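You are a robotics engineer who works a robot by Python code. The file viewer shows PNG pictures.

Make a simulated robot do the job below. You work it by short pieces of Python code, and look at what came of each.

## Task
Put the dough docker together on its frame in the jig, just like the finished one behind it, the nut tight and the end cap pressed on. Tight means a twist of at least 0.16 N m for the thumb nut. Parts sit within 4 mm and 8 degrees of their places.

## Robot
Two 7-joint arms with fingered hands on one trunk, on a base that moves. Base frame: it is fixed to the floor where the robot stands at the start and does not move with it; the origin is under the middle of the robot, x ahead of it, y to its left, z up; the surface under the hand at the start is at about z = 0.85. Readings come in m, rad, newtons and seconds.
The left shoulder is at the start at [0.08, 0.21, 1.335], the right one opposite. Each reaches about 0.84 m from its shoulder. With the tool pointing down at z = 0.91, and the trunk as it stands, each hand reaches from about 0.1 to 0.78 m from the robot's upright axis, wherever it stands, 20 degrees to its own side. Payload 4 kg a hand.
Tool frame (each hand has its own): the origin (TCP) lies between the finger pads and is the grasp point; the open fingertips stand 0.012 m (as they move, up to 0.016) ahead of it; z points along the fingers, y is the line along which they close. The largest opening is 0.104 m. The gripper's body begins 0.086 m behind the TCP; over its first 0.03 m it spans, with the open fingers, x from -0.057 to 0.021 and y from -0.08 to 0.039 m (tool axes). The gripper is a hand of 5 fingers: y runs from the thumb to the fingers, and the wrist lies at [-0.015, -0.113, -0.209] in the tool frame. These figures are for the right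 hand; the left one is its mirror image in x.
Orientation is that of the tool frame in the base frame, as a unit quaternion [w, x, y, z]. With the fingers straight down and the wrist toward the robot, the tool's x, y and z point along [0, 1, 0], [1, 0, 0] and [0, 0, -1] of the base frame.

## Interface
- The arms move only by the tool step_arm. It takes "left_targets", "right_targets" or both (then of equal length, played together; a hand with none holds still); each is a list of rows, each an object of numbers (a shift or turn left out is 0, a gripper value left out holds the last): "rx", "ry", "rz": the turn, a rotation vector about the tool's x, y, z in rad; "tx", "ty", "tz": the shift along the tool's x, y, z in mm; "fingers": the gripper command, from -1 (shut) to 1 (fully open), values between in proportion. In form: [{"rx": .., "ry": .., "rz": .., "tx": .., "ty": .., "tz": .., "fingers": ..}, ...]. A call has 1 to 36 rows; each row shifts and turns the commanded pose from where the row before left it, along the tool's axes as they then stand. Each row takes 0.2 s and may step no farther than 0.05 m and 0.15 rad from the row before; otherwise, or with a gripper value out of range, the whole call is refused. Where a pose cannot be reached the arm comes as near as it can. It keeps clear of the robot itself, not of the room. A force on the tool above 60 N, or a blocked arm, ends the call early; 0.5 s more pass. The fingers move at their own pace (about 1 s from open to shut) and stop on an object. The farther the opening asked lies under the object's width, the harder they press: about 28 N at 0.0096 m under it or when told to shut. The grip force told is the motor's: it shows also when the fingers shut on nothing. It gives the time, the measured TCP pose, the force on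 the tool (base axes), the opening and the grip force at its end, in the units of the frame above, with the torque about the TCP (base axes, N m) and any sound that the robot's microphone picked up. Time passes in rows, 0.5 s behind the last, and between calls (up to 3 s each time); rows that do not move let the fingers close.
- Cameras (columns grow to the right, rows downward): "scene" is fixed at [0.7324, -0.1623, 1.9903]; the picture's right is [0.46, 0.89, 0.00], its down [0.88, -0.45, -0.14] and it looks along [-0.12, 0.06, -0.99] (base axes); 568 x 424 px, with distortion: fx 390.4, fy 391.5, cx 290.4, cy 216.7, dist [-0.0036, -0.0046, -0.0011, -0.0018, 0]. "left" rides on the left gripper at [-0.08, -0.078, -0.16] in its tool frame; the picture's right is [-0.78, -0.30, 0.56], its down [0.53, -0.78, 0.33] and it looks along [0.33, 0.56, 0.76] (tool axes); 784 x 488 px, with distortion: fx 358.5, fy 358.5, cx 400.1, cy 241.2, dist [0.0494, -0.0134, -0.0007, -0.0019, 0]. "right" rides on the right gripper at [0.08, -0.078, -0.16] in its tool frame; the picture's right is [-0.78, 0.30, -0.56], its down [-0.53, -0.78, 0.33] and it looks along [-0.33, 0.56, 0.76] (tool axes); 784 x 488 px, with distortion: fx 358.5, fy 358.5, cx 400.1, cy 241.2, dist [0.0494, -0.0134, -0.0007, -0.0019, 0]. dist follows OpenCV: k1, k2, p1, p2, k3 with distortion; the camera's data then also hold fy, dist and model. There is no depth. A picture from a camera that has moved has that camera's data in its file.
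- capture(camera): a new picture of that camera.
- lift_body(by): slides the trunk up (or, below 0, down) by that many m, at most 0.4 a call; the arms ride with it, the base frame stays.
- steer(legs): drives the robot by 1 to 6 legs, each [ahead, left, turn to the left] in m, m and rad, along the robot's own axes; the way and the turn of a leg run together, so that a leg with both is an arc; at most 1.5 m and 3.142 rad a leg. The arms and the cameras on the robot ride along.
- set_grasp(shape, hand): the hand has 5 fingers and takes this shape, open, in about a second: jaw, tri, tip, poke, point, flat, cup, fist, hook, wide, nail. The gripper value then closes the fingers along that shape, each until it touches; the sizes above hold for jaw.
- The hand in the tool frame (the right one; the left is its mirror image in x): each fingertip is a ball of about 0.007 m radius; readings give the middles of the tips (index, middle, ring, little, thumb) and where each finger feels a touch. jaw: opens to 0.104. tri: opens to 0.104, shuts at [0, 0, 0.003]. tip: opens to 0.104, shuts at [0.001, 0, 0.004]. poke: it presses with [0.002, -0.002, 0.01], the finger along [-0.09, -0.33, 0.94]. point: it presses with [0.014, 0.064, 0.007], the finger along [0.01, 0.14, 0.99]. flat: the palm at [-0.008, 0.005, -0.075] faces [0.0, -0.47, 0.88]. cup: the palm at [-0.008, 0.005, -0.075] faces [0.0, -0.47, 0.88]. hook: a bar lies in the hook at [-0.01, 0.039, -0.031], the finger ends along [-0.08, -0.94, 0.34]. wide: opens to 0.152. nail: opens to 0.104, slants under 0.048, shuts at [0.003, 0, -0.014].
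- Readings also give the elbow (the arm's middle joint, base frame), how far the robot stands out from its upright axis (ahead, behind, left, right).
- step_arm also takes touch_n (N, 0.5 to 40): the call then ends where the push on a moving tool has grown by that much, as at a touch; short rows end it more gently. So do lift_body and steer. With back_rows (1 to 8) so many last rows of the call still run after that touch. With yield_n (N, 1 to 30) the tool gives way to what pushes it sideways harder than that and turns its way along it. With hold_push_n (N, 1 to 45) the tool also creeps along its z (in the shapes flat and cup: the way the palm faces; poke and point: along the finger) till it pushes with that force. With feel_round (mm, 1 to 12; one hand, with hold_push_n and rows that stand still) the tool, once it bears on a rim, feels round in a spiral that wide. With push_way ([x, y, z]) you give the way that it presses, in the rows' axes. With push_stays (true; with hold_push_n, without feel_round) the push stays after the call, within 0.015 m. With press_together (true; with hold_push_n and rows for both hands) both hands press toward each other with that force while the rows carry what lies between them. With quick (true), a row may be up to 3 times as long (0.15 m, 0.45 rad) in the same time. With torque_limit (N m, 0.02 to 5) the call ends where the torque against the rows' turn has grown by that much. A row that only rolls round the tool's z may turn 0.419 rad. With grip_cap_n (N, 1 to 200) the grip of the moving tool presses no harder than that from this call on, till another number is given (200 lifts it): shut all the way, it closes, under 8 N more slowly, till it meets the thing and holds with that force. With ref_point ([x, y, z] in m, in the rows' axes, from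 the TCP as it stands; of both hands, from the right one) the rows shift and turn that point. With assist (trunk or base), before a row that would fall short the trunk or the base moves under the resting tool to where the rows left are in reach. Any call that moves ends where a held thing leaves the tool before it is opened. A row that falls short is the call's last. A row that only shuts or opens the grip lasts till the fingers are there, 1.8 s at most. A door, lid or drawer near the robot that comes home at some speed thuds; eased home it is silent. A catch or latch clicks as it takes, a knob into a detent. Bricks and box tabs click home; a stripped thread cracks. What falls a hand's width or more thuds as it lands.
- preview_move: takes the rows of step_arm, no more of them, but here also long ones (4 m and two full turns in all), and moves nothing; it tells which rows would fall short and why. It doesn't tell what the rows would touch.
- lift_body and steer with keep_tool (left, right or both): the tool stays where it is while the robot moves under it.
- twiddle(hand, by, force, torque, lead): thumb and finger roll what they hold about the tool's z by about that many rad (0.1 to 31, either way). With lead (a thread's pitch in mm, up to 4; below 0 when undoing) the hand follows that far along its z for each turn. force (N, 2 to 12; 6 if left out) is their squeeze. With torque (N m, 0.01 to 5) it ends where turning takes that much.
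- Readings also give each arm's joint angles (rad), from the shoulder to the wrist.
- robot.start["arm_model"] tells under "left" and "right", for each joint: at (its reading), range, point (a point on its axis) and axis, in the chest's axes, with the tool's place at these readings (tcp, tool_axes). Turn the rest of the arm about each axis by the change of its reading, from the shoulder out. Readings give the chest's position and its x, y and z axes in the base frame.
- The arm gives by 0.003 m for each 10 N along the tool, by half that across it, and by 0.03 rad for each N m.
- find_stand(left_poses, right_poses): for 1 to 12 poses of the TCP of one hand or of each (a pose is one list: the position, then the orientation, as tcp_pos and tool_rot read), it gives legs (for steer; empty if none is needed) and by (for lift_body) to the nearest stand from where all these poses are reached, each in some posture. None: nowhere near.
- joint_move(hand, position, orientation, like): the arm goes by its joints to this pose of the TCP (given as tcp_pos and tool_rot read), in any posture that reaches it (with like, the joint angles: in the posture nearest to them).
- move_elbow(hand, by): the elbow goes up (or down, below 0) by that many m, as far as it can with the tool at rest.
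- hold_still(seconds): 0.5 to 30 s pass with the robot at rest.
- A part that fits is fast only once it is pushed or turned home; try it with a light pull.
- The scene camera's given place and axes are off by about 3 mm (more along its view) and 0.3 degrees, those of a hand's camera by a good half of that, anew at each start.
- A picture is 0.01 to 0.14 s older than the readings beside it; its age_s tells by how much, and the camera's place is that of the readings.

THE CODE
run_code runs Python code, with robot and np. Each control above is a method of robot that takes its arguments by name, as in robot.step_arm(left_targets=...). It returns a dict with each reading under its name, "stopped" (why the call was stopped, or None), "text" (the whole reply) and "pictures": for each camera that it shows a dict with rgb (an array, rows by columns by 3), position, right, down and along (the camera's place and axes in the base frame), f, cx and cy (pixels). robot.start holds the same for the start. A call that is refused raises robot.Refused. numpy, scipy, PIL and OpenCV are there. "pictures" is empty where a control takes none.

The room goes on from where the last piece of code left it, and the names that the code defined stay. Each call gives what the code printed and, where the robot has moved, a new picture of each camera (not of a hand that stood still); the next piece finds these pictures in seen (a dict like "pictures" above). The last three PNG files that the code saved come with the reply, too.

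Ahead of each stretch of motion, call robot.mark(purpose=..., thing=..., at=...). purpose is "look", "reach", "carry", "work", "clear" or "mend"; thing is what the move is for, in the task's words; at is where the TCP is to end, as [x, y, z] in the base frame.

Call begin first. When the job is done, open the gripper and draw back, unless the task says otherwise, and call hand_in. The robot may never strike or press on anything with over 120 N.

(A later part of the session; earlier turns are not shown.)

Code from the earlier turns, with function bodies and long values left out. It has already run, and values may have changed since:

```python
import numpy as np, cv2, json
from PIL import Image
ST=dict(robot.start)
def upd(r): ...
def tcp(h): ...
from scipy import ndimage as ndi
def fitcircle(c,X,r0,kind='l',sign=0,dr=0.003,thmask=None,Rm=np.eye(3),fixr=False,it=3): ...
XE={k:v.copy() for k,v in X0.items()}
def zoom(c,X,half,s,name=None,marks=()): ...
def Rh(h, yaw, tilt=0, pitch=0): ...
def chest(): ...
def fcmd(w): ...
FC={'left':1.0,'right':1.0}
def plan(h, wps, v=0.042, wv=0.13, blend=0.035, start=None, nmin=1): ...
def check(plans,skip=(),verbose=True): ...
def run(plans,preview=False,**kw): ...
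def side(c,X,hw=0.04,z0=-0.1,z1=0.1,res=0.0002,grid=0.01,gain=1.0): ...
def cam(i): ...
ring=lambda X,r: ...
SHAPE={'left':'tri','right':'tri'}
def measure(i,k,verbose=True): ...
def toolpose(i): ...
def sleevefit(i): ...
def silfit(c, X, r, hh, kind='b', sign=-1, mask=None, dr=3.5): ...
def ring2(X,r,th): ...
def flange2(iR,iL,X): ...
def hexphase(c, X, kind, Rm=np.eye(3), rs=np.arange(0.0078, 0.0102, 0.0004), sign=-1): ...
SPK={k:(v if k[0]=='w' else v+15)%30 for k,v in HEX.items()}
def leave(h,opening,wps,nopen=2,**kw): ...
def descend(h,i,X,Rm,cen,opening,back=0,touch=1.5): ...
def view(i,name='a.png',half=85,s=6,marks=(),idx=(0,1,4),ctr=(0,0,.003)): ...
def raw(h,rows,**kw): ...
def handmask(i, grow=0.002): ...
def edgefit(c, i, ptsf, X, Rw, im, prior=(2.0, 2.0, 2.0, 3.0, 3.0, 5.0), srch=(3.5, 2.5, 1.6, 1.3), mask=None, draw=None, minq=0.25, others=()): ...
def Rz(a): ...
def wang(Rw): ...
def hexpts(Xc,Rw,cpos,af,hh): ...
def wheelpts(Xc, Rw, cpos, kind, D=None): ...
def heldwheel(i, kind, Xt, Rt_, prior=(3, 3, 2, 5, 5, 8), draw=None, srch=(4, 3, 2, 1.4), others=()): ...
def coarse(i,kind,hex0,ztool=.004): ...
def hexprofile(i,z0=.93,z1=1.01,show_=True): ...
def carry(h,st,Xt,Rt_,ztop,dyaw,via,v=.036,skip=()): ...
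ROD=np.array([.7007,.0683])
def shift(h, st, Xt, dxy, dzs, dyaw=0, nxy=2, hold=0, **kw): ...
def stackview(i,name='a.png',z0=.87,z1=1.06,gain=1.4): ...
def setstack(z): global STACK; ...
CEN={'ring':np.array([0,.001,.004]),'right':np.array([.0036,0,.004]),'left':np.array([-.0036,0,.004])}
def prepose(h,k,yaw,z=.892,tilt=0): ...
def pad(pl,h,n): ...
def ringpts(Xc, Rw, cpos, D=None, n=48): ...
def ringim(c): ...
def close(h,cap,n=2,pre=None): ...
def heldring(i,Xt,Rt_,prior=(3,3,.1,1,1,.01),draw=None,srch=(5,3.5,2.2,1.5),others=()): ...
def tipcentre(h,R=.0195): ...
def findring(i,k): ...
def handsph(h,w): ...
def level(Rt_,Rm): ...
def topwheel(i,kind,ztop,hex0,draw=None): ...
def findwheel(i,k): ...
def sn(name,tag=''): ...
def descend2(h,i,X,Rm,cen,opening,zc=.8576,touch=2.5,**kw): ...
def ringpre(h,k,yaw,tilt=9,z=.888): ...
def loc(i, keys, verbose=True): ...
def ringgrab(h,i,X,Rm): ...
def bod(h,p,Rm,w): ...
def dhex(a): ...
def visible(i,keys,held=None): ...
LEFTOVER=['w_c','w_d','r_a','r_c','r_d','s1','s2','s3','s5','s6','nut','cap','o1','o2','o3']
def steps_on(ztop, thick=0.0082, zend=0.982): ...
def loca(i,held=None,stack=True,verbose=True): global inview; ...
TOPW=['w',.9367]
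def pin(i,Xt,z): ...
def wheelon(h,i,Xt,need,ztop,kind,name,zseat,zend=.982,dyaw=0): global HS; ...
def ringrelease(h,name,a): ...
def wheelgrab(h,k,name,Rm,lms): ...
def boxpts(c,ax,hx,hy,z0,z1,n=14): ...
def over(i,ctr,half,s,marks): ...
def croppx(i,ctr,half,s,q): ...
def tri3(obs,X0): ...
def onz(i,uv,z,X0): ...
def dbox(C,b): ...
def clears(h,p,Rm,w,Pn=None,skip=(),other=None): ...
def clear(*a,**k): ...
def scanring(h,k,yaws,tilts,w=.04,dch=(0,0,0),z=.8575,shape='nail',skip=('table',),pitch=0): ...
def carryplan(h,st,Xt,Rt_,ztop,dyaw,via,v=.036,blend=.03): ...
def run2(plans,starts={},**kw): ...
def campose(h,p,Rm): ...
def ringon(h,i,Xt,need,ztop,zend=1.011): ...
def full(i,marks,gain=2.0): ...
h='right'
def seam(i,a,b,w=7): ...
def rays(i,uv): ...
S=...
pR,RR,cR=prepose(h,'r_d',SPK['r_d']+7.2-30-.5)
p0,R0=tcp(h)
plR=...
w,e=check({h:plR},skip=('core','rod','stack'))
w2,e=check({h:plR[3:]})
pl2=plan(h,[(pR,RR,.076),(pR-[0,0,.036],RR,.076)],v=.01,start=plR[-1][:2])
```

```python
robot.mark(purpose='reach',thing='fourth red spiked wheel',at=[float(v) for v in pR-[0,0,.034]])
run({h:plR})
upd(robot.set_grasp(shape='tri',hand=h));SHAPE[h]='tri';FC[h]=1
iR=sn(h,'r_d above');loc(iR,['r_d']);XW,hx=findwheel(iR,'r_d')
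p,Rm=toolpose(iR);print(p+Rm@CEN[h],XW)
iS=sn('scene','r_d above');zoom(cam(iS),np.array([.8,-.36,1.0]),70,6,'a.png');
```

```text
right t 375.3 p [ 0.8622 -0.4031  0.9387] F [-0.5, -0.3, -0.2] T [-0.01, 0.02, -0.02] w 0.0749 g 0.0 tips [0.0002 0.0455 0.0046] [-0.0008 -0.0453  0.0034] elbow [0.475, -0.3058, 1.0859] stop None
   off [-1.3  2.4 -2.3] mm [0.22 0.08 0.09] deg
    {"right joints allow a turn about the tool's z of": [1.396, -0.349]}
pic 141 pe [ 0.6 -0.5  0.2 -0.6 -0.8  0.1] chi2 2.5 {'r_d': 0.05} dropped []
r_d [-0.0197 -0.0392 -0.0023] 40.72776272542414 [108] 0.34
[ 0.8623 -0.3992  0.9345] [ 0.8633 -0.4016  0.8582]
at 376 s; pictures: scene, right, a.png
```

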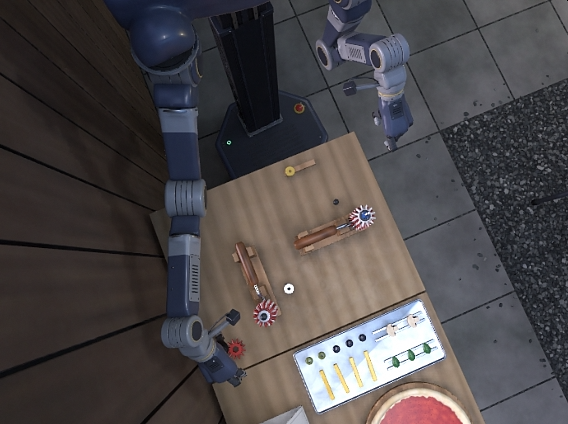

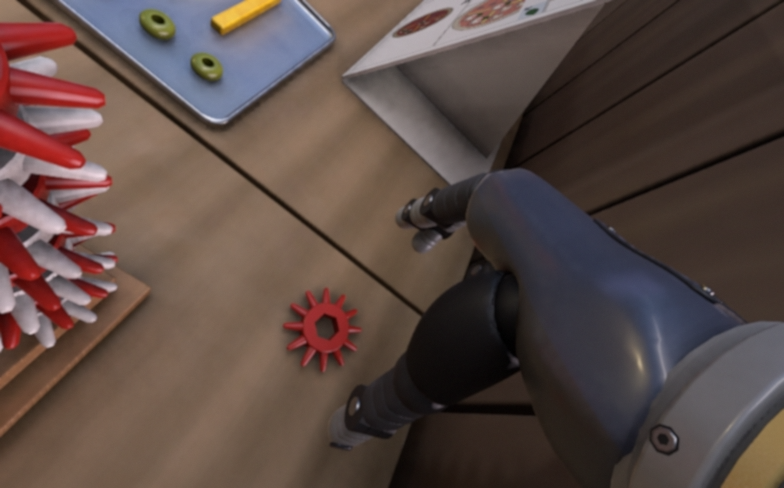

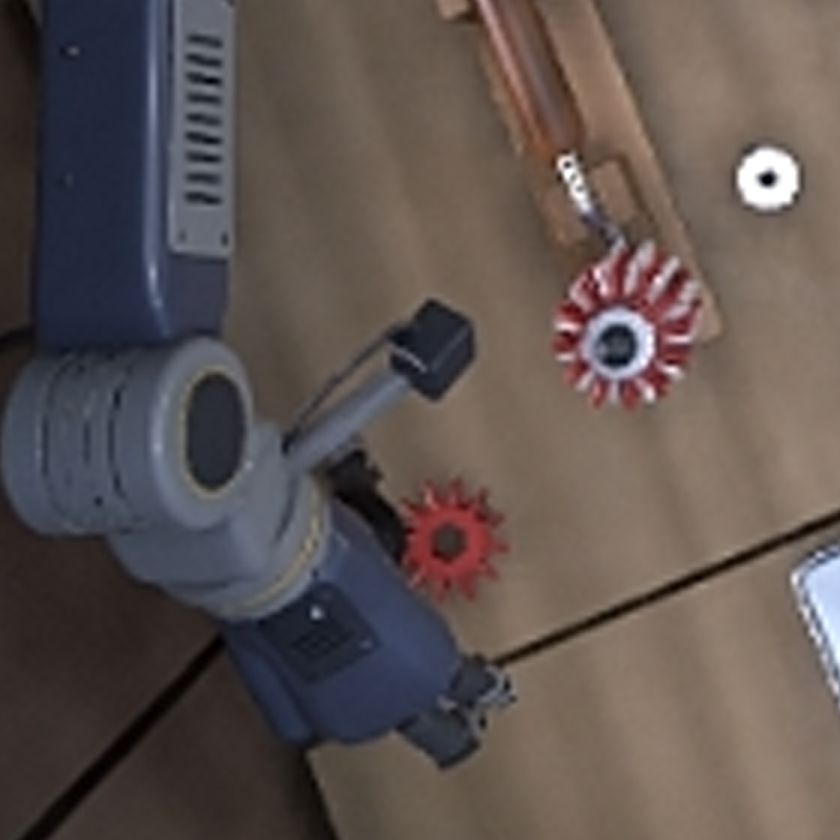

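```python
r=descend(h,iR,XW+[-.0004,.0008,0],RR,CEN[h],.076,back=1.0,touch=1.8)
if tcp(h)[0][2]<.866:
    close(h,5,n=3)
    iR=sn(h,'r_d gripped')
    Xt,Rt_=coarse(iR,'r',hx+4,.007);dr=[];Xt,Rt_,Xc,Rw=heldwheel(iR,'r',Xt,Rt_,draw=dr);print(Xt)
    Image.fromarray(dr[0]).save('a.png')
```

```text
right t 381.8 p [ 0.8618 -0.4047  0.8626] F [0.4, 0.3, -1.0] T [-0.01, 0.0, 0.0] w 0.0754 g 0.0 tips [0.0084 0.0433 0.0042] [-0.0003 -0.0458  0.0025] elbow [0.4704, -0.2993, 1.0814] stop None
    {'a touch in row 22; it went on from row 23': ''}
right t 384.1 p [ 0.8629 -0.4053  0.8653] F [-1.1, 1.0, 2.7] T [0.01, 0.03, 0.0] w 0.0255 g 5.3 tips [0.0095 0.0181 0.0048] [-0.0012 -0.0251  0.0039] elbow [0.4738, -0.297, 1.0825] stop None
    {'right_touch': [[0.0089, 0.0152, 0.0079], None, None, None, [-0.0002, -0.0224, 0.008]]}
[[0.0095, 0.0181, 0.0048], [-0.0093, 0.0251, 0.0037]] [-0.0012, -0.0251, 0.0039]
wheel [ 0.8597 -0.3994  0.8593] hex,tilt (np.float64(46.12014396537653), array([ 1.5, -0.7])) {'n': [84], 'med': 0.28, 'sd': array([0.26, 0.22, 0.57, 0.58, 0.63, 0.18]), 'dil': array([0.12]), 'bias': {0: -0.1, 1: 0.11, 2: 0.05}}
[ 0.0044 -0.0043  0.0065]
at 384 s; pictures: scene, right, a.png
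```

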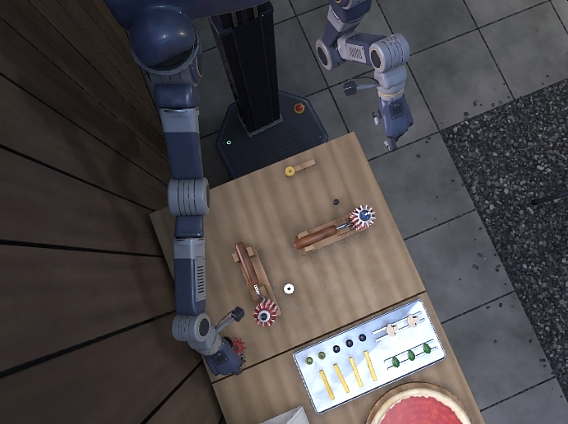

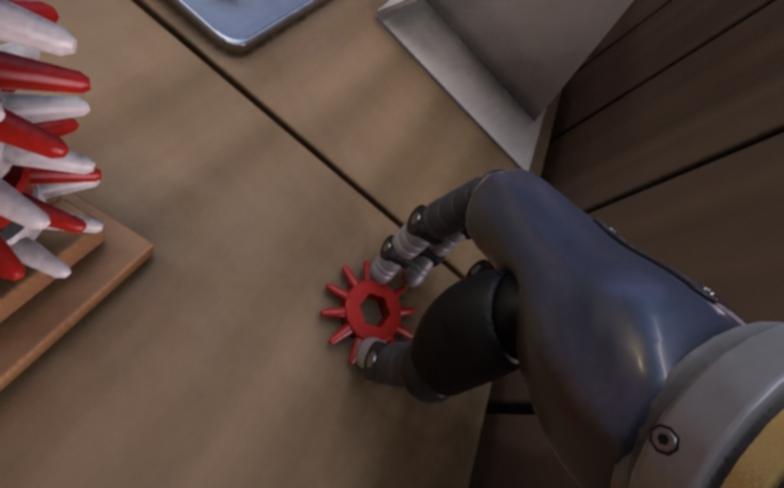

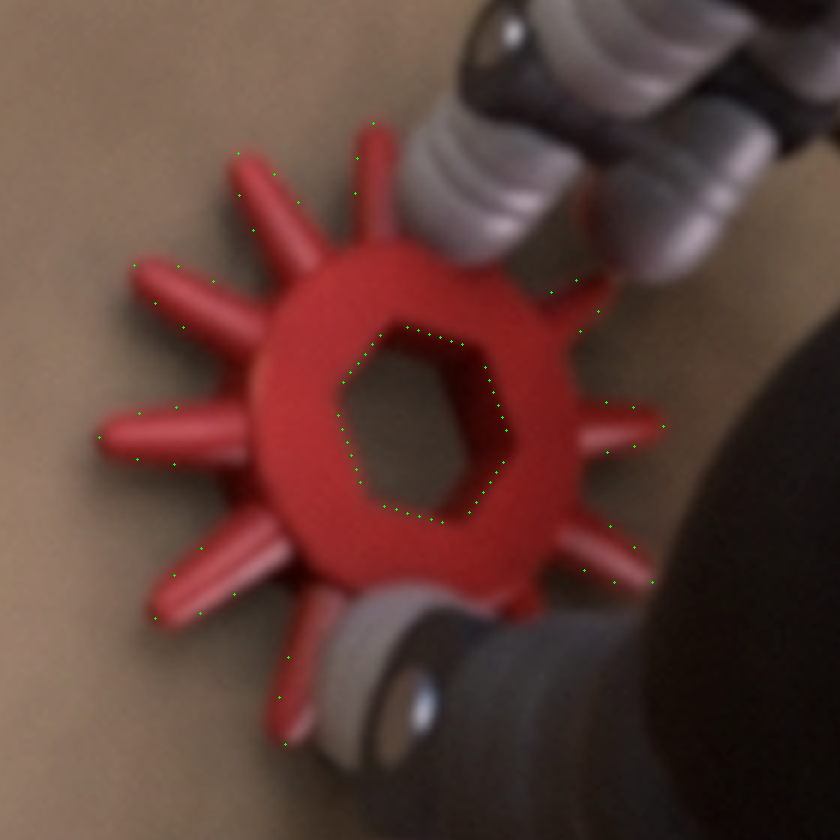

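```python
LEFTOVER.remove('r_d');HS=51.0
robot.mark(purpose='carry',thing='fourth red spiked wheel',at=[.706,.066,1.075])
st=toolpose(iR);p=st[0]-[0,0,.002];Xt=Xt+[-.0003,0,.0007]
carry(h,(p,st[1]),Xt,Rt_,1.068,dhex(wang(Rw)[0]-.5),[(p+[0,0,.05],0),(p+[-.015,.003,.12],0),(np.array([.725,-.37,1.06]),0),(np.array([.69,-.15,1.09]),.6)],v=.038)
iR=sn(h,'r_d over rod');loca(iR,(Xt,.03))
dr=[];Xt,Rt_,Xc,Rw=heldwheel(iR,'r',Xt,Rt_,prior=(1.5,1.5,1.5,3,3,3),draw=dr);Xp,Xc=pin(iR,Xt,.0072);print(Xt,Xc,'need',(np.array(ROD)-Xc[:2])*1e3,dhex(wang(Rw)[0]))
Image.fromarray(dr[0]).save('a.png')
```

```text
clearance {'right': (0.016, 'rod', 'tip', 20)} ik 0.0002 rows 21
right t 389.3 p [0.704  0.0645 1.0726] F [0.4, -0.4, -0.3] T [0.01, -0.01, 0.02] w 0.0241 g 5.1 tips [0.0103 0.0175 0.0058] [ 0.0001 -0.0244  0.0044] elbow [0.4735, -0.1323, 1.0525] stop None
    {'right_touch': [[0.0097, 0.016, 0.0105], [-0.0091, 0.0223, 0.0114], None, None, [0.0005, -0.0218, 0.0081]]}
stack wheel [-0.  -0.4 -0. ] 51.1 [42] 0.24
pic 144 pe [-0.2 -0.2 -0.  -0.2  0.2 -0.1] chi2 0.3 {'top': 0.05} dropped ['cap']
wheel [0.6988 0.0689 1.0626] hex,tilt (np.float64(50.53859975154213), array([-0.5, -0.5])) {'n': [79], 'med': 0.31, 'sd': array([0.27, 0.22, 0.53, 0.41, 0.59, 0.18]), 'dil': array([-0.03]), 'bias': {0: 0.01, 1: 0.01, 2: 0.01}}
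[ 0.0041 -0.0035  0.0087] [0.698  0.0695 1.0641] need [ 2.6767 -1.2131] 0.46140024845787053
at 389 s; pictures: scene, right, a.png
```

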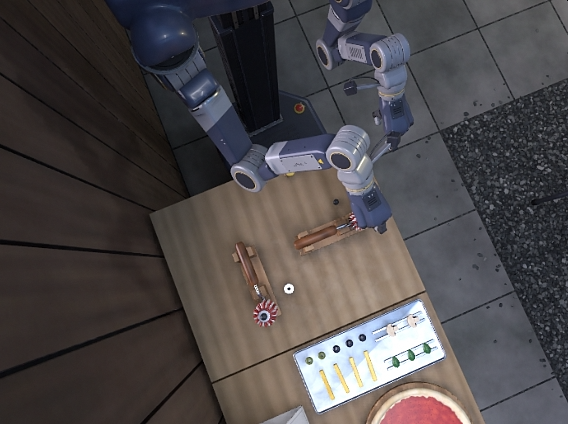

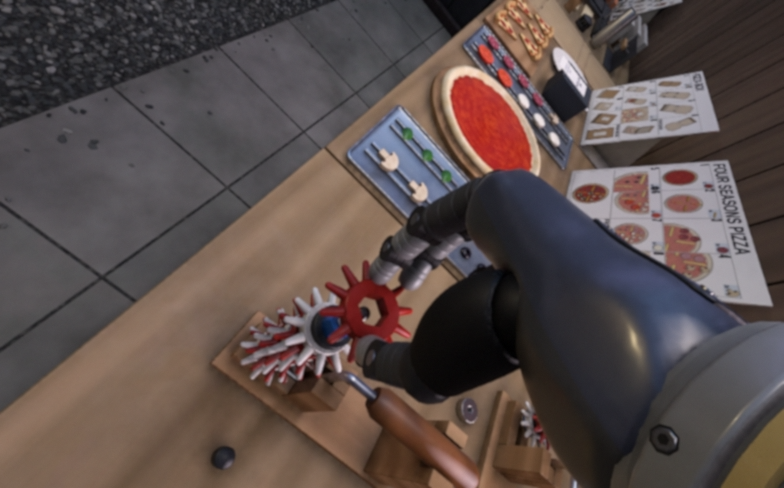

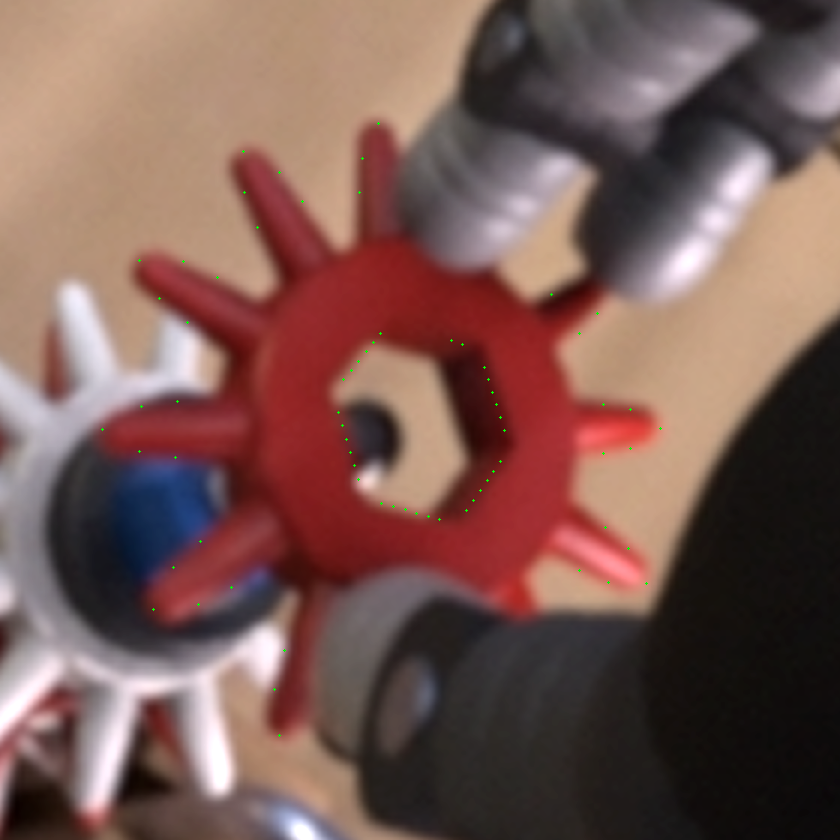

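```python
Xp,Xc=pin(iR,Xt,.008);need=np.array(ROD)-Xc[:2]
shift(h,toolpose(iR),Xp,need*.75,[.5,3,9,10,5,2],dhex(wang(Rw)[0]))
iR=sn(h,'r_d over hex');loca(iR,(Xp,.03))
dr=[];Xt,Rt_,Xc,Rw=heldwheel(iR,'r',Xt,Rt_,prior=(1,1,1,2,2,3),draw=dr);Xp,Xc=pin(iR,Xt,.008);print(Xt,Xc,'need',(np.array(ROD)-Xc[:2])*1e3,dhex(wang(Rw)[0]))
zoom(cam(iR),np.r_[ROD,1.03],60,7,'a.png',marks=[ring(np.r_[ROD,1.052],.003)]);
```

```text
right t 390.8 p [0.7047 0.0645 1.0432] F [-0.9, 0.1, 0.3] T [0.03, 0.01, -0.02] w 0.0241 g 4.8 tips [0.0103 0.0175 0.0058] [ 0.0001 -0.0244  0.0044] elbow [0.4581, -0.1389, 1.034] stop None
    {'right_touch': [[0.0101, 0.0159, 0.0098], [-0.0086, 0.0223, 0.0126], None, None, [-0.0001, -0.0217, 0.0086]]}
stack wheel [ 1.1  0.9 -0. ] 50.7 [35] 0.3
pic 145 pe [ 0.2  1.  -0.2  1.1 -0.1  0.2] chi2 4.1 {'top': 0.21} dropped []
wheel [0.7015 0.0673 1.0348] hex,tilt (np.float64(51.157573992460094), array([ 0.9, -0.8])) {'n': [75], 'med': 0.28, 'sd': array([0.3 , 0.21, 0.57, 0.38, 0.55, 0.22]), 'dil': array([0.]), 'bias': {0: -0.05, 1: 0.08, 2: 0.05}}
[ 0.0043 -0.0037  0.0082] [0.7013 0.0674 1.0351] need [-0.6303  0.8942] -0.15757399246009385
at 391 s; pictures: scene, right, a.png
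```

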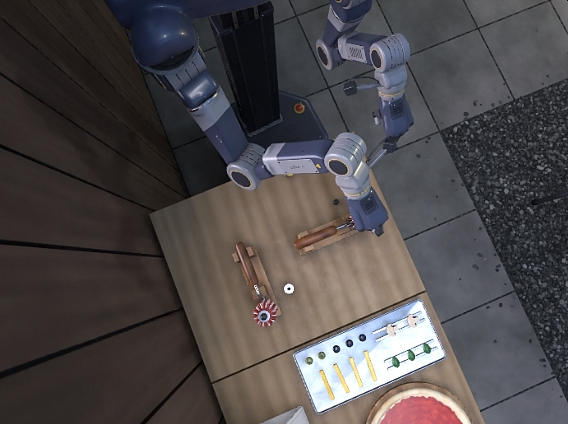

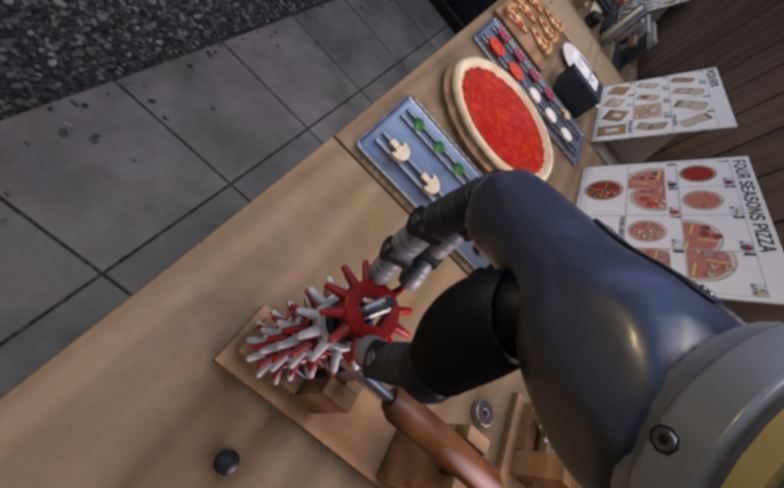

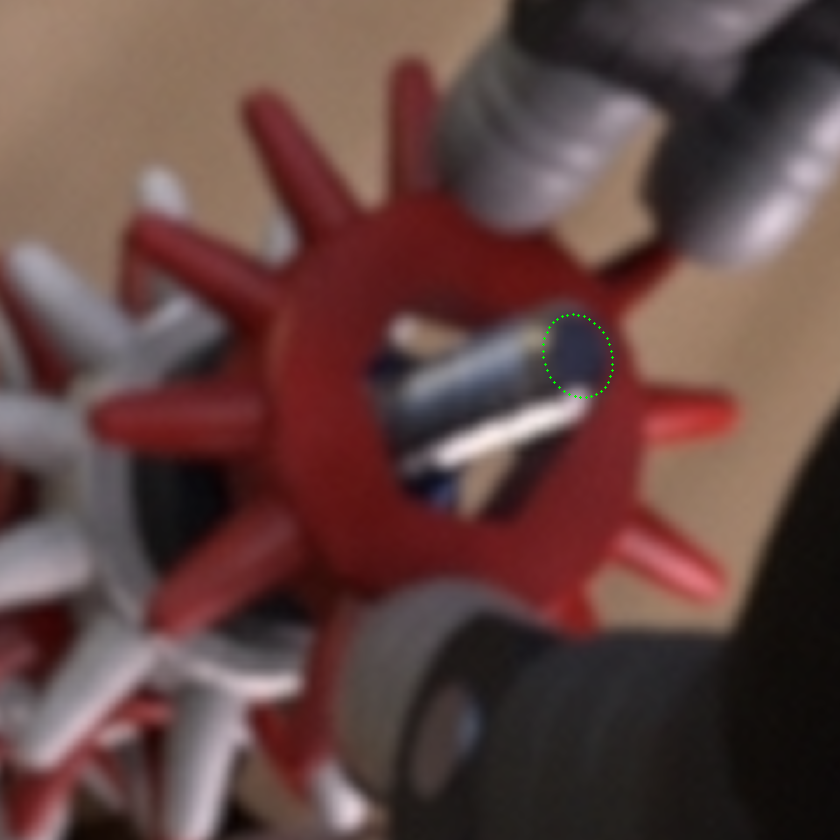

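```python
r=shift(h,toolpose(iR),Xp,[-.0004,.0009],[.2,1.6,1.5,1,1,1,1.2,1.5,1.5,1.5,1,1,.6],0,nxy=1,touch_n=2.5)
iR=sn(h,'r_d on hex');a=view(iR,'a.png',half=70,s=6,idx=None);loca(iR,(Xp,.03),stack=False)
X2=heldwheel(iR,'r',Xt,Rt_,prior=(1,1,1,2,2,3));print(X2[0],pin(iR,X2[0],.008))
```

```text
right t 394.2 p [0.705  0.0648 1.0286] F [0.1, -0.7, 0.3] T [-0.05, -0.01, 0.0] w 0.0241 g 5.0 tips [0.0103 0.0175 0.0058] [ 0.0001 -0.0244  0.0044] elbow [0.4532, -0.1413, 1.0306] stop stopped in row 13 (right hand): the force on the tool changed by as much as was asked; the commanded pose now lies on the row's line, as far along as the tool got
    {'right_touch': [[0.0096, 0.016, 0.0095], [-0.0083, 0.0217, 0.0119], None, None, [0.0005, -0.0226, 0.0093]]}
no landmarks
wheel [0.701  0.0691 1.0217] hex,tilt (np.float64(51.18626604447996), array([ 1.1, -1. ])) {'n': [74], 'med': 0.2, 'sd': array([0.25, 0.18, 0.5 , 0.36, 0.47, 0.18]), 'dil': array([-0.01]), 'bias': {0: -0.04, 1: 0.02, 2: 0.08}}
[ 0.0044 -0.0036  0.0081] (array([ 0.0044, -0.0036,  0.008 ]), array([0.7009, 0.0691, 1.0218]))
at 394 s; pictures: scene, right, a.png
```

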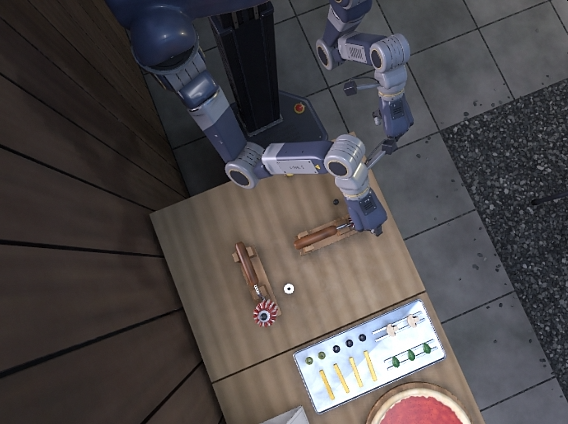

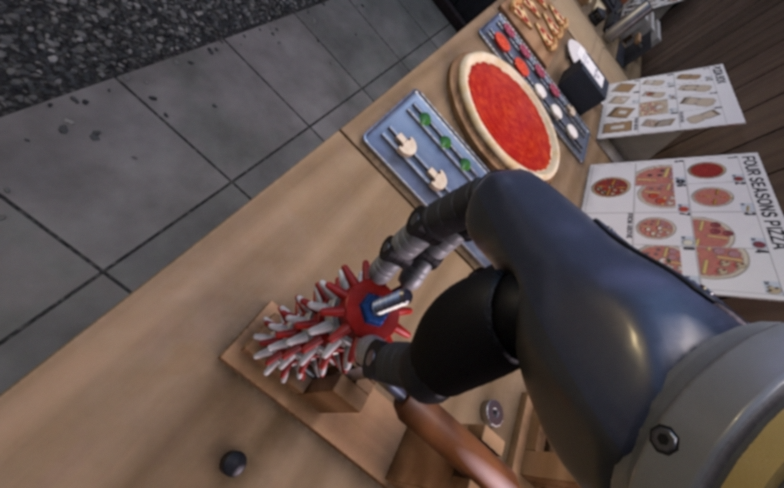

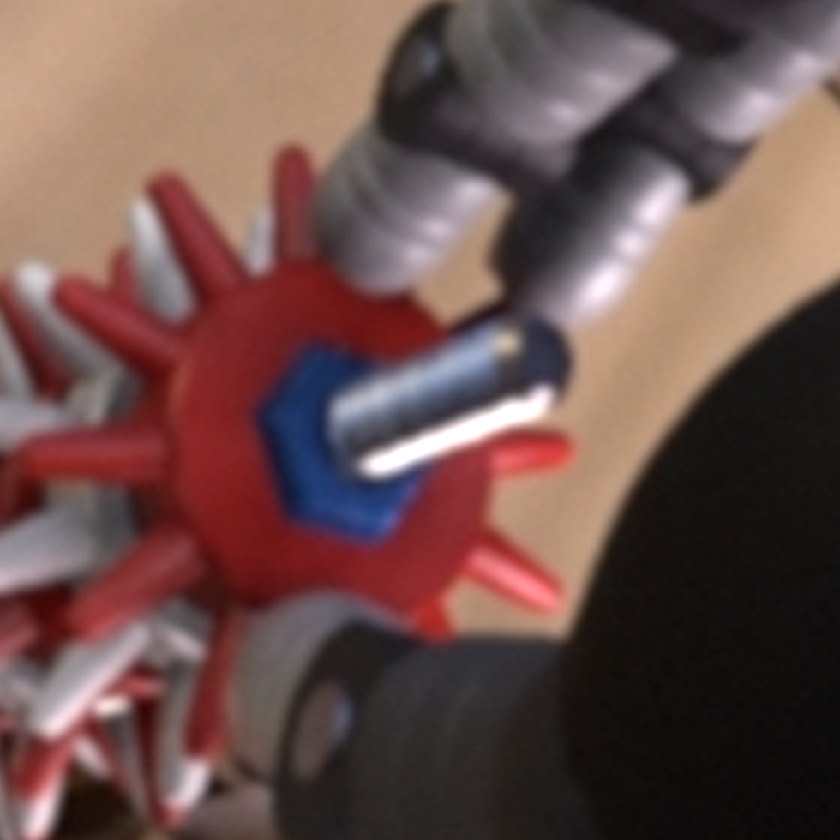

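```python
robot.mark(purpose='clear',thing='fourth red spiked wheel',at=[.705,.065,1.10])
raw(h,[dict(fingers=fcmd(.07))])
iR=sn(h,'r_d released');loca(iR,stack=False);X,HS=topwheel(iR,'r',1.0212,HS);TOPW[:]=['r',1.0212];setstack(1.022)
ims=[]
for i in (67,81,96,74,108,iR):
    try:ims.append(side(cam(i),np.r_[ROD,1.037],.012,-.02,.02,.00006,.005,1.5))
    except Exception as e:print(i,e)
print([m.shape for m in ims]);Image.fromarray(np.hstack(ims[:3])).save('a.png');Image.fromarray(np.hstack(ims[3:])).save('b.png')
```

```text
right t 395.6 p [0.7049 0.0649 1.0285] F [0.4, -0.5, -0.9] T [0.0, -0.01, 0.03] w 0.0697 g 0.0 tips [0.0093 0.0423 0.0038] [ 0.0003 -0.0424  0.0027] elbow [0.4532, -0.1413, 1.0306] stop None
no landmarks
top wheel [0.7019 0.0682 1.0199] (np.float64(47.46476391112391), array([ 0.3, -0. ])) [59] 0.24
[(667, 400, 3), (667, 400, 3), (667, 400, 3), (667, 400, 3), (667, 400, 3), (667, 400, 3)]
at 396 s; pictures: scene, right, a.png, b.png
```

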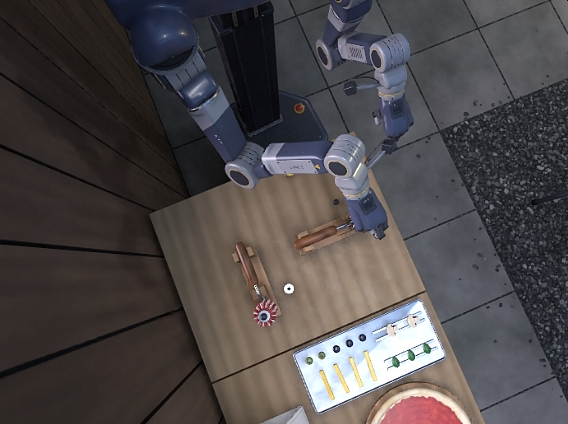

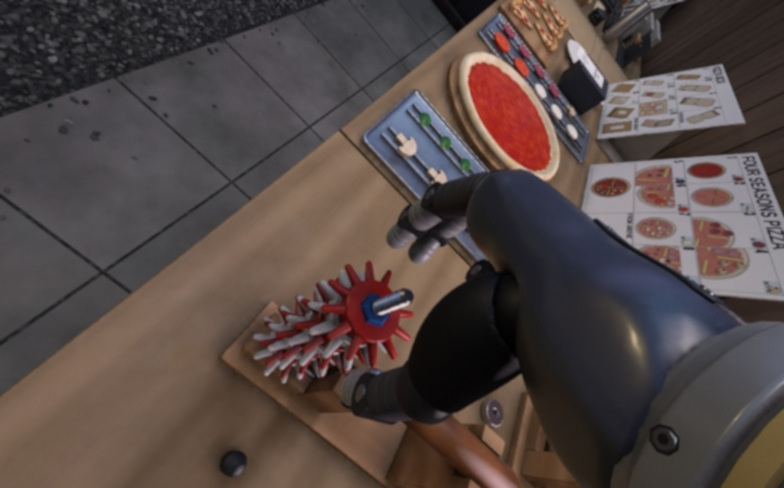

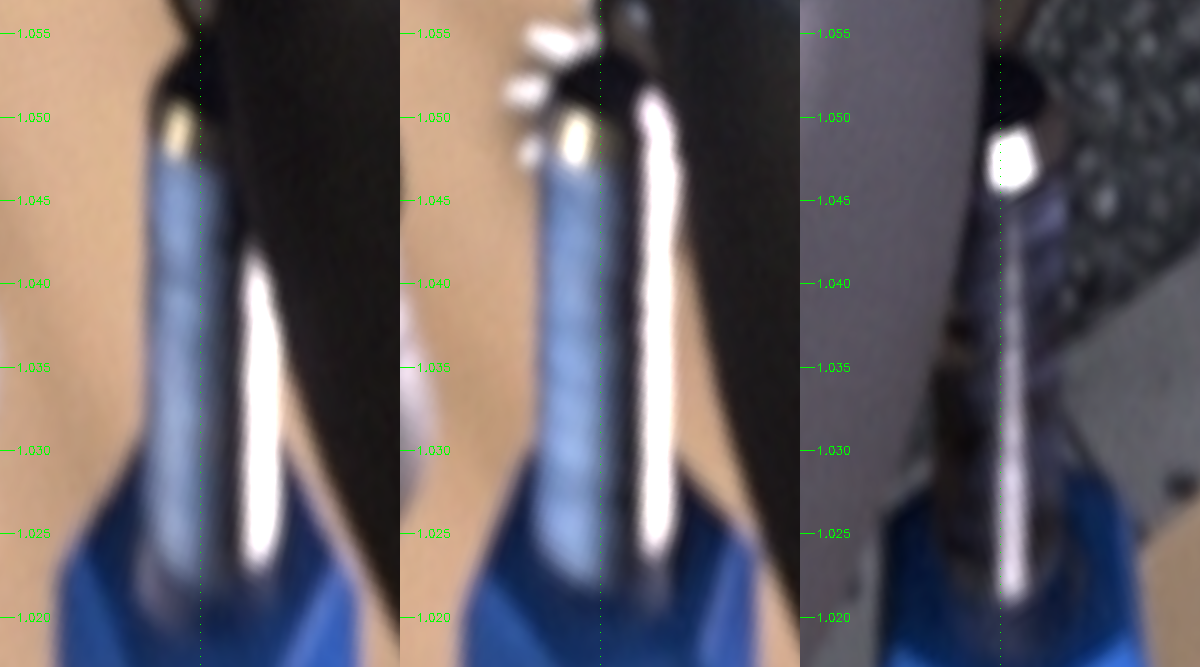

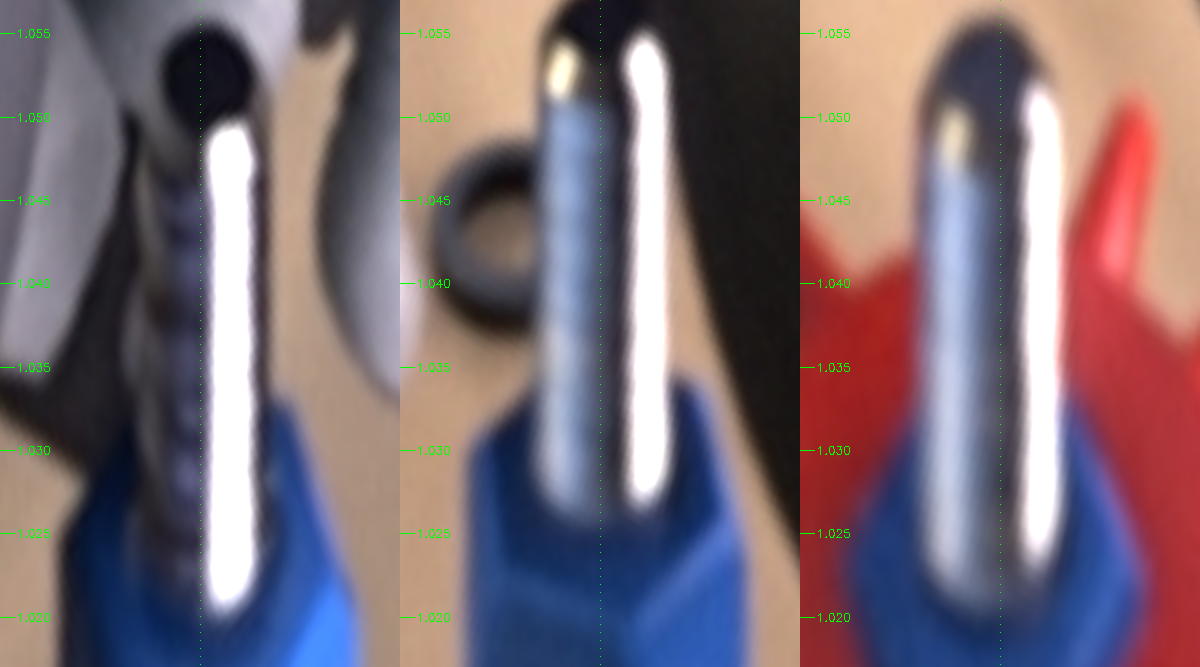

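```python
print(XE['nut'],XE['cap'],XE['wash1'])
scanring('right','nut',[-90,-75,-60,-45,-30,-15,0,15,30],[0],w=.04,shape='tip',z=.8576)
for dch in((0,0,0),(0,-.06,0),(0,-.09,0),(0,0,-.07),(0,0,-.11)):
    print(dch);scanring('left','nut',[-10,-5,0,5,10,15],[0],w=.04,shape='tip',z=.8576,dch=dch)
scanring('left','cap',[-30,-15,0,15,30,45],[0],w=.03,shape='tip',z=.8576)
scanring('right','cap',[-45,-30,-15,0,15,30,45],[0],w=.03,shape='tip',z=.8576)
scanring('right','wash1',[-4.5],[0],w=.046,shape='tri',z=.8576)
old=SHAPE['left'];SHAPE['left']='tip';print(handsph('left',.04)[:22].round(3));SHAPE['left']=old
```

```text
[ 0.7821 -0.1925  0.8612] [0.6212 0.0458 0.8564] [ 0.4771 -0.0339  0.8589]
r nut t 0  | -90:e0.6 3 roller-hand | -75:e0.9 -1 mblock-hand | -60:e1.0 -4 mblock-hand | -45:e1.2 -1 roller-hand | -30:e1.2 -11 roller-hand | -15:e1.3 -16 roller-hand | 0:e1.3 -11 roller-hand | 15:e1.2 -8 roller-hand | 30:e1.1 -11 roller-hand
(0, 0, 0)
l nut t 0  | -10:X7 18 roller-hand | -5:X11 20 | 0:X16 23 | 5:X21 25 | 10:X26 24 | 15:X32 20
(0, -0.06, 0)
l nut t 0  | -10:e0.5 18 roller-hand | -5:e0.5 20 | 0:e0.4 23 | 5:e0.4 25 | 10:e0.3 24 | 15:e0.1 20
(0, -0.09, 0)
l nut t 0  | -10:e0.7 18 roller-hand | -5:e0.7 20 | 0:e0.6 23 | 5:e0.6 25 | 10:e0.5 24 | 15:e0.4 20
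(0, 0, -0.07)
l nut t 0  | -10:e0.2 18 roller-hand | -5:e0.1 20 | 0:X2 23 | 5:X7 25 | 10:X13 24 | 15:X19 20
(0, 0, -0.11)
l nut t 0  | -10:e0.3 18 roller-hand | -5:e0.3 20 | 0:e0.1 23 | 5:X3 25 | 10:X8 24 | 15:X15 20
l cap t 0  | -30:e1.8 -9 stack-hand | -15:e1.8 1 stack-hand | 0:e1.7 10 stack-hand | 15:e1.7 10 stack-hand | 30:e1.6 9 stack-hand | 45:e1.4 10 stack-hand
r cap t 0  | -45:e1.3 14 block-hand | -30:e1.5 14 block-hand | -15:e1.6 10 stack-hand | 0:e1.7 9 block-hand | 15:e1.7 -1 block-hand | 30:e1.7 -4 block-hand | 45:e1.7 0 block-hand
r wash1 t 0  | -4.5:e2.2 143
[[-0.001  0.027  0.003  0.007]
 [-0.    -0.027  0.003  0.007]
 [-0.003  0.033 -0.012  0.008]
 [-0.005  0.035 -0.022  0.008]
 [-0.007  0.037 -0.033  0.009]
 [-0.007  0.037 -0.033  0.009]
 [-0.009  0.032 -0.054  0.011]
 [-0.011  0.028 -0.075  0.013]
 [-0.002 -0.034 -0.014  0.008]
 [-0.003 -0.038 -0.03   0.01 ]
 [-0.004 -0.042 -0.045  0.012]
 [-0.004 -0.042 -0.045  0.013]
 [-0.004 -0.043 -0.063  0.015]
 [-0.003 -0.044 -0.082  0.018]
 [-0.003 -0.045 -0.1    0.02 ]
 [ 0.007  0.027 -0.075  0.012]
 [ 0.007  0.028 -0.056  0.011]
 [ 0.008  0.03  -0.038  0.01 ]
 [ 0.008  0.03  -0.038  0.01 ]
 [ 0.009  0.008 -0.034  0.009]
 [ 0.009 -0.005 -0.045  0.008]
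 [ 0.026  0.027 -0.075  0.012]]
at 396 s; pictures: none, as the robot has not moved
```

```python
h='right';LEFTOVER+=['wash1'] if 0 else []
RR=Rh(h,-4.5,0,-.8);cW=np.array([0,.001,.004]);pR=np.r_[XE['wash1'][:2],.89]-RR@cW;p0,R0=tcp(h)
plR=plan(h,[(p0+[0,0,.07],R0,.07),(np.array([.57,.0,1.06]),RR,.055),(pR+[0,0,.07],RR,.046),(pR,RR,.046)],v=.04,blend=.03)
w,e=check({h:plR},skip=('core','rod','stack'));w2,e=check({h:plR[3:]});assert min(w[h][0],w2[h][0])>.012 and e<.001
robot.mark(purpose='reach',thing='top washer',at=[float(v) for v in pR-[0,0,.032]])
run({h:plR},grip_cap_n=12)
iR=sn(h,'wash1 pre');loc(iR,['cap','nut']);c=cam(iR)
XA,ra,q=fitcircle(c,np.r_[XE['wash1'][:2],.859],.0138,'l',-1,.003);XB,rb,q2=fitcircle(c,XA,.0044,'l',1,.0015);print(XA,ra,q,XB,rb,q2)
p,Rm=toolpose(iR);print('cen now',p+Rm@cW,ST[h+'_fingertips'])
zoom(c,XA,55,6,'a.png',marks=[ring(XA,ra),ring(XB,rb)]);
```

```text
clearance {'right': (0.036, 'other cam', 'cam', 8)} ik 0.0001 rows 13
clearance {'right': (0.025, 'rod', 'tip', 0)} ik 0.0001 rows 10
right t 399.1 p [ 0.4761 -0.0363  0.8942] F [-0.4, 0.0, 0.0] T [-0.01, -0.03, -0.02] w 0.0465 g 0.0 tips [0.0093 0.0314 0.0035] [ 0.0005 -0.0306  0.0031] elbow [0.2215, -0.2709, 0.9572] stop None
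   off [ 0.  -2.4  0.2] mm [-0.12  0.32  0.12] deg
    {"right joints allow a turn about the tool's z of": [0.524, -1.571]}
pic 148 pe [ 0.   0.5  0.2  0.8 -0.1  0.1] chi2 1.4 {'cap': 0.04} dropped ['nut']
[ 0.4772 -0.0338  0.859 ] 0.014061665863159883 0.060263066389403264 [ 0.4775 -0.0337  0.859 ] 0.00424999344760592 0.0838347009640901
cen now [ 0.4764 -0.0374  0.8902] [[0.0093, 0.0314, 0.0035], [-0.009, 0.0298, 0.0034], [-0.0256, -0.007, -0.0552], [-0.0357, -0.0085, -0.062], [0.0005, -0.0306, 0.0031]]
at 399 s; pictures: scene, right, a.png
```

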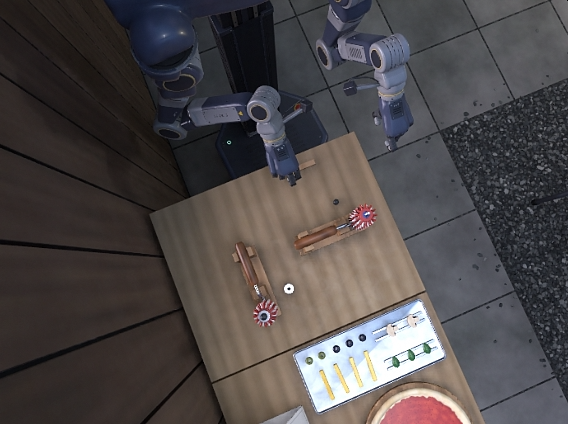

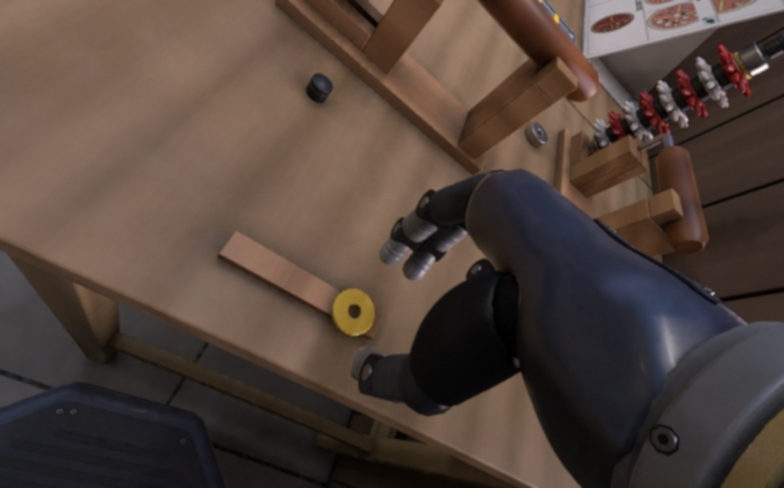

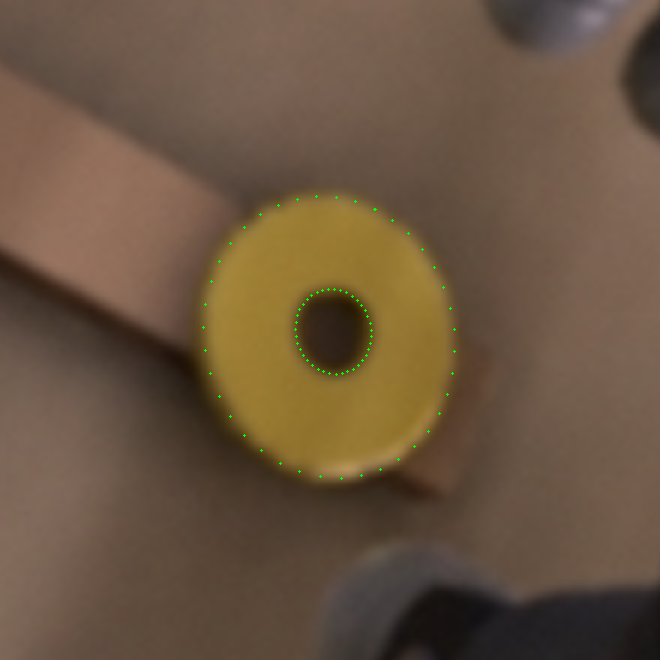

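```python
XW=(XA+XB)/2
r=descend(h,iR,XW+[0,-.0008,0],RR,cW,.046,back=1.2)
iR=sn(h,'wash1 at');loc(iR,['cap']);p,Rm=toolpose(iR);c=cam(iR)
XB,rb,q2=fitcircle(c,XW,.0044,'l',1,.002);Xt=Rm.T@(XB-p);print('washer in tool',Xt,rb,q2,ST[h+'_fingertips'])
view(iR,'b.png',half=60,s=5)
if abs(Xt[0])<.002 and abs(Xt[1])<.004 and tcp(h)[0][2]<.8645:
    close(h,6,n=3)
    iR=sn(h,'wash1 gripped');view(iR,'a.png',half=60,s=6)
```

```text
right t 402.4 p [ 0.4774 -0.0326  0.8622] F [-0.2, -0.5, 1.5] T [-0.01, 0.05, 0.0] w 0.0455 g 0.0 tips [0.0093 0.0314 0.0035] [ 0.0005 -0.0306  0.0031] elbow [0.2188, -0.2825, 0.9641] stop None
    {'right_touch': [None, None, None, None, [0.0041, -0.0348, 0.012]], 'a touch in row 12; it went on from row 14': ''}
pic 149 pe [ 0.7  0.9  0.5  1.3 -0.8 -0.2] chi2 5.5 {'cap': 0.06} dropped []
washer in tool [-0.001   0.0011  0.003 ] 0.004291721583034536 0.07970808815506122 [[0.0093, 0.0314, 0.0035], [-0.009, 0.0298, 0.0034], [-0.0256, -0.007, -0.0552], [-0.0357, -0.0085, -0.062], [0.0005, -0.0306, 0.0031]]
right t 405.3 p [ 0.4773 -0.0323  0.8627] F [0.0, 0.0, -0.7] T [0.01, -0.04, -0.01] w 0.0209 g 6.2 tips [0.0077 0.0151 0.0049] [-0.0001 -0.0185  0.0029] elbow [0.2188, -0.2825, 0.9641] stop None
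    {'right_touch': [[0.0066, 0.0108, 0.0038], [-0.0071, 0.0114, 0.0041], None, None, [-0.0006, -0.0133, 0.0039]]}
[[0.0077, 0.0151, 0.0049], [-0.009, 0.0172, 0.0042]] [-0.0001, -0.0185, 0.0029]
at 405 s; pictures: scene, right, b.png, a.png
```

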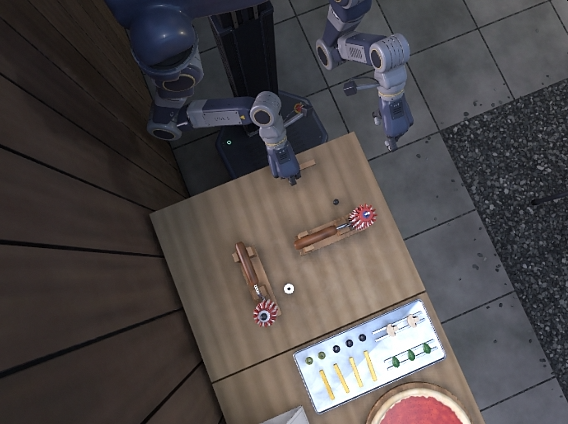

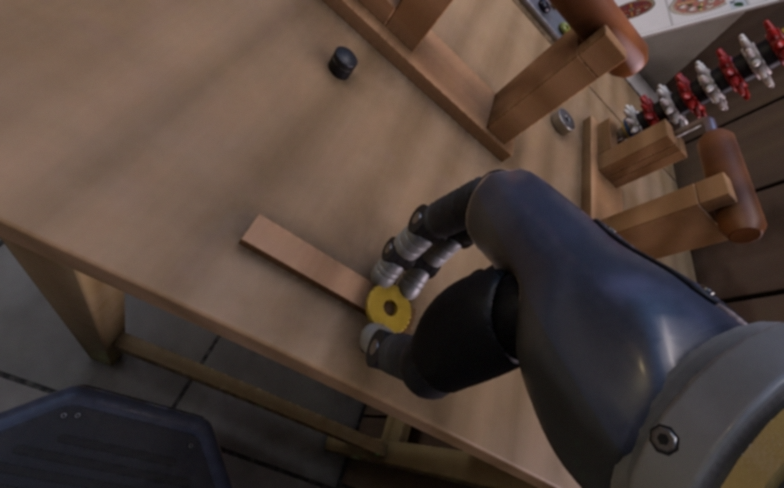

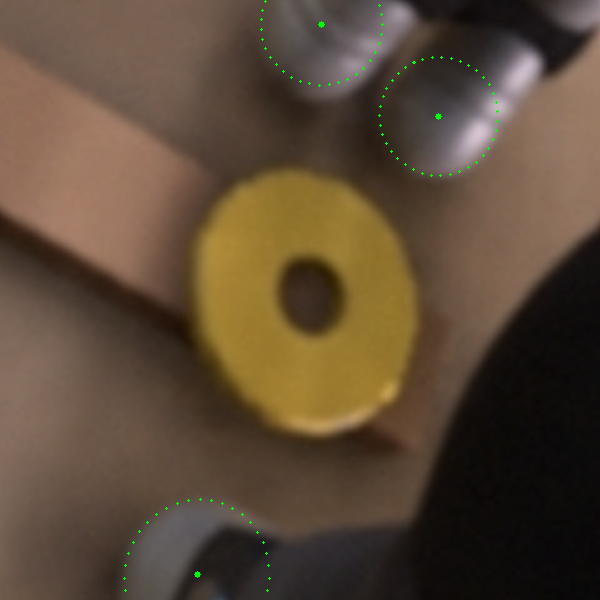

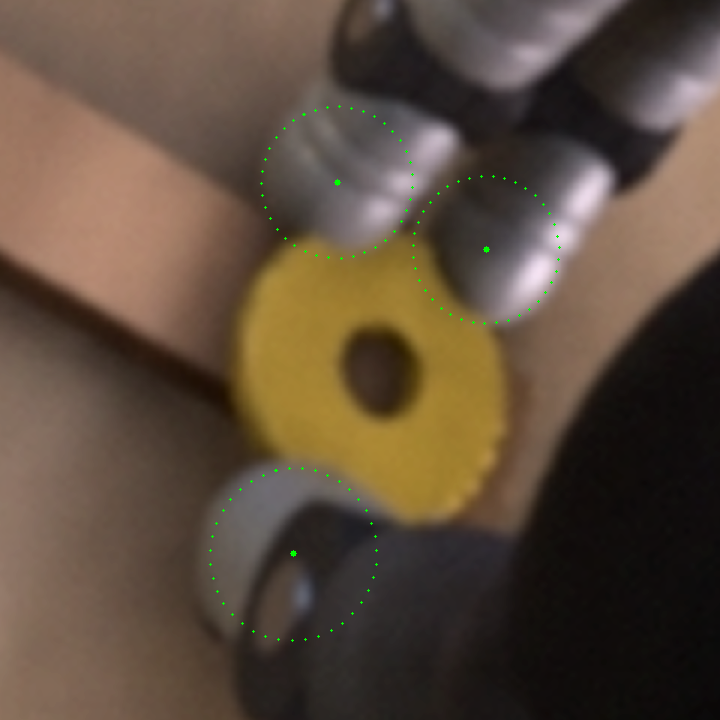

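```python
def holetool(i,Xt,r=.0043,kind='l',sign=1,Rt_=None):
    # the hole's middle in the tool frame, at the given tool height
    p,Rm=toolpose(i);c=cam(i);X,rr,q=fitcircle(c,p+Rm@Xt,r,kind,sign,.002,Rm=np.eye(3) if Rt_ is None else Rm@Rt_);print('hole',X,round(rr*1e3,2),round(q,2));return Rm.T@(X-p),X
loc(iR,['cap']);p,Rm=toolpose(iR)
XB,rb,q2=fitcircle(cam(iR),XW,.0043,'y',1,.002);Xt=Rm.T@(XB-p);Rt_=Rm.T;print(Xt,rb,q2)
robot.mark(purpose='carry',thing='top washer',at=[.70,.068,1.066])
carry(h,(p,Rm),Xt,Rt_,1.062,14,[(p+[0,0,.06],0),(np.array([.585,.02,1.05]),.6)],v=.034)
iR=sn(h,'wash1 over rod');loca(iR,(Xt,.016))
Xt2,Xc=holetool(iR,Xt,kind='y');print(Xt2,'need',(np.array(ROD)-Xc[:2])*1e3,ST[h+'_fingertips'])
zoom(cam(iR),Xc,50,8,'a.png',marks=[ring(Xc,.0043),ring(Xc,.014),ring(np.r_[ROD,1.052],.003)]);
```

```text
pic 150 pe [ 1.   1.1  0.7  1.7 -1.2 -0.3] chi2 10.6 {'cap': 0.08} dropped []
[-0.0022  0.      0.0034] 0.003920142864237127 0.16161157602405993
clearance {'right': (0.01, 'rod', 'tip', 12)} ik 0.0 rows 13
right t 409.0 p [0.6999 0.0701 1.0684] F [-0.2, 0.7, 0.3] T [0.01, 0.0, 0.02] w 0.0212 g 5.9 tips [0.0095 0.015  0.0046] [-0.0004 -0.0193  0.003 ] elbow [0.3936, -0.0043, 1.0512] stop None
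    {'right_touch': [[0.0061, 0.0098, 0.0041], [-0.0079, 0.0129, 0.0029], None, None, [-0.0019, -0.0131, 0.0031]]}
stack wheel [-0.6 -0.1 -0. ] 47.1 [44] 0.23
pic 151 pe [ 0.1 -0.4  0.1 -0.4 -0.2 -0. ] chi2 0.7 {'top': 0.08} dropped ['cap']
hole [0.6997 0.0695 1.0652] 4.25 0.1
[-0.0021 -0.0003  0.0034] need [ 0.954 -1.156] [[0.0095, 0.015, 0.0046], [-0.009, 0.0172, 0.0042], [-0.0248, -0.0044, -0.0647], [-0.0372, -0.006, -0.0714], [-0.0004, -0.0193, 0.003]]
at 409 s; pictures: scene, right, a.png
```

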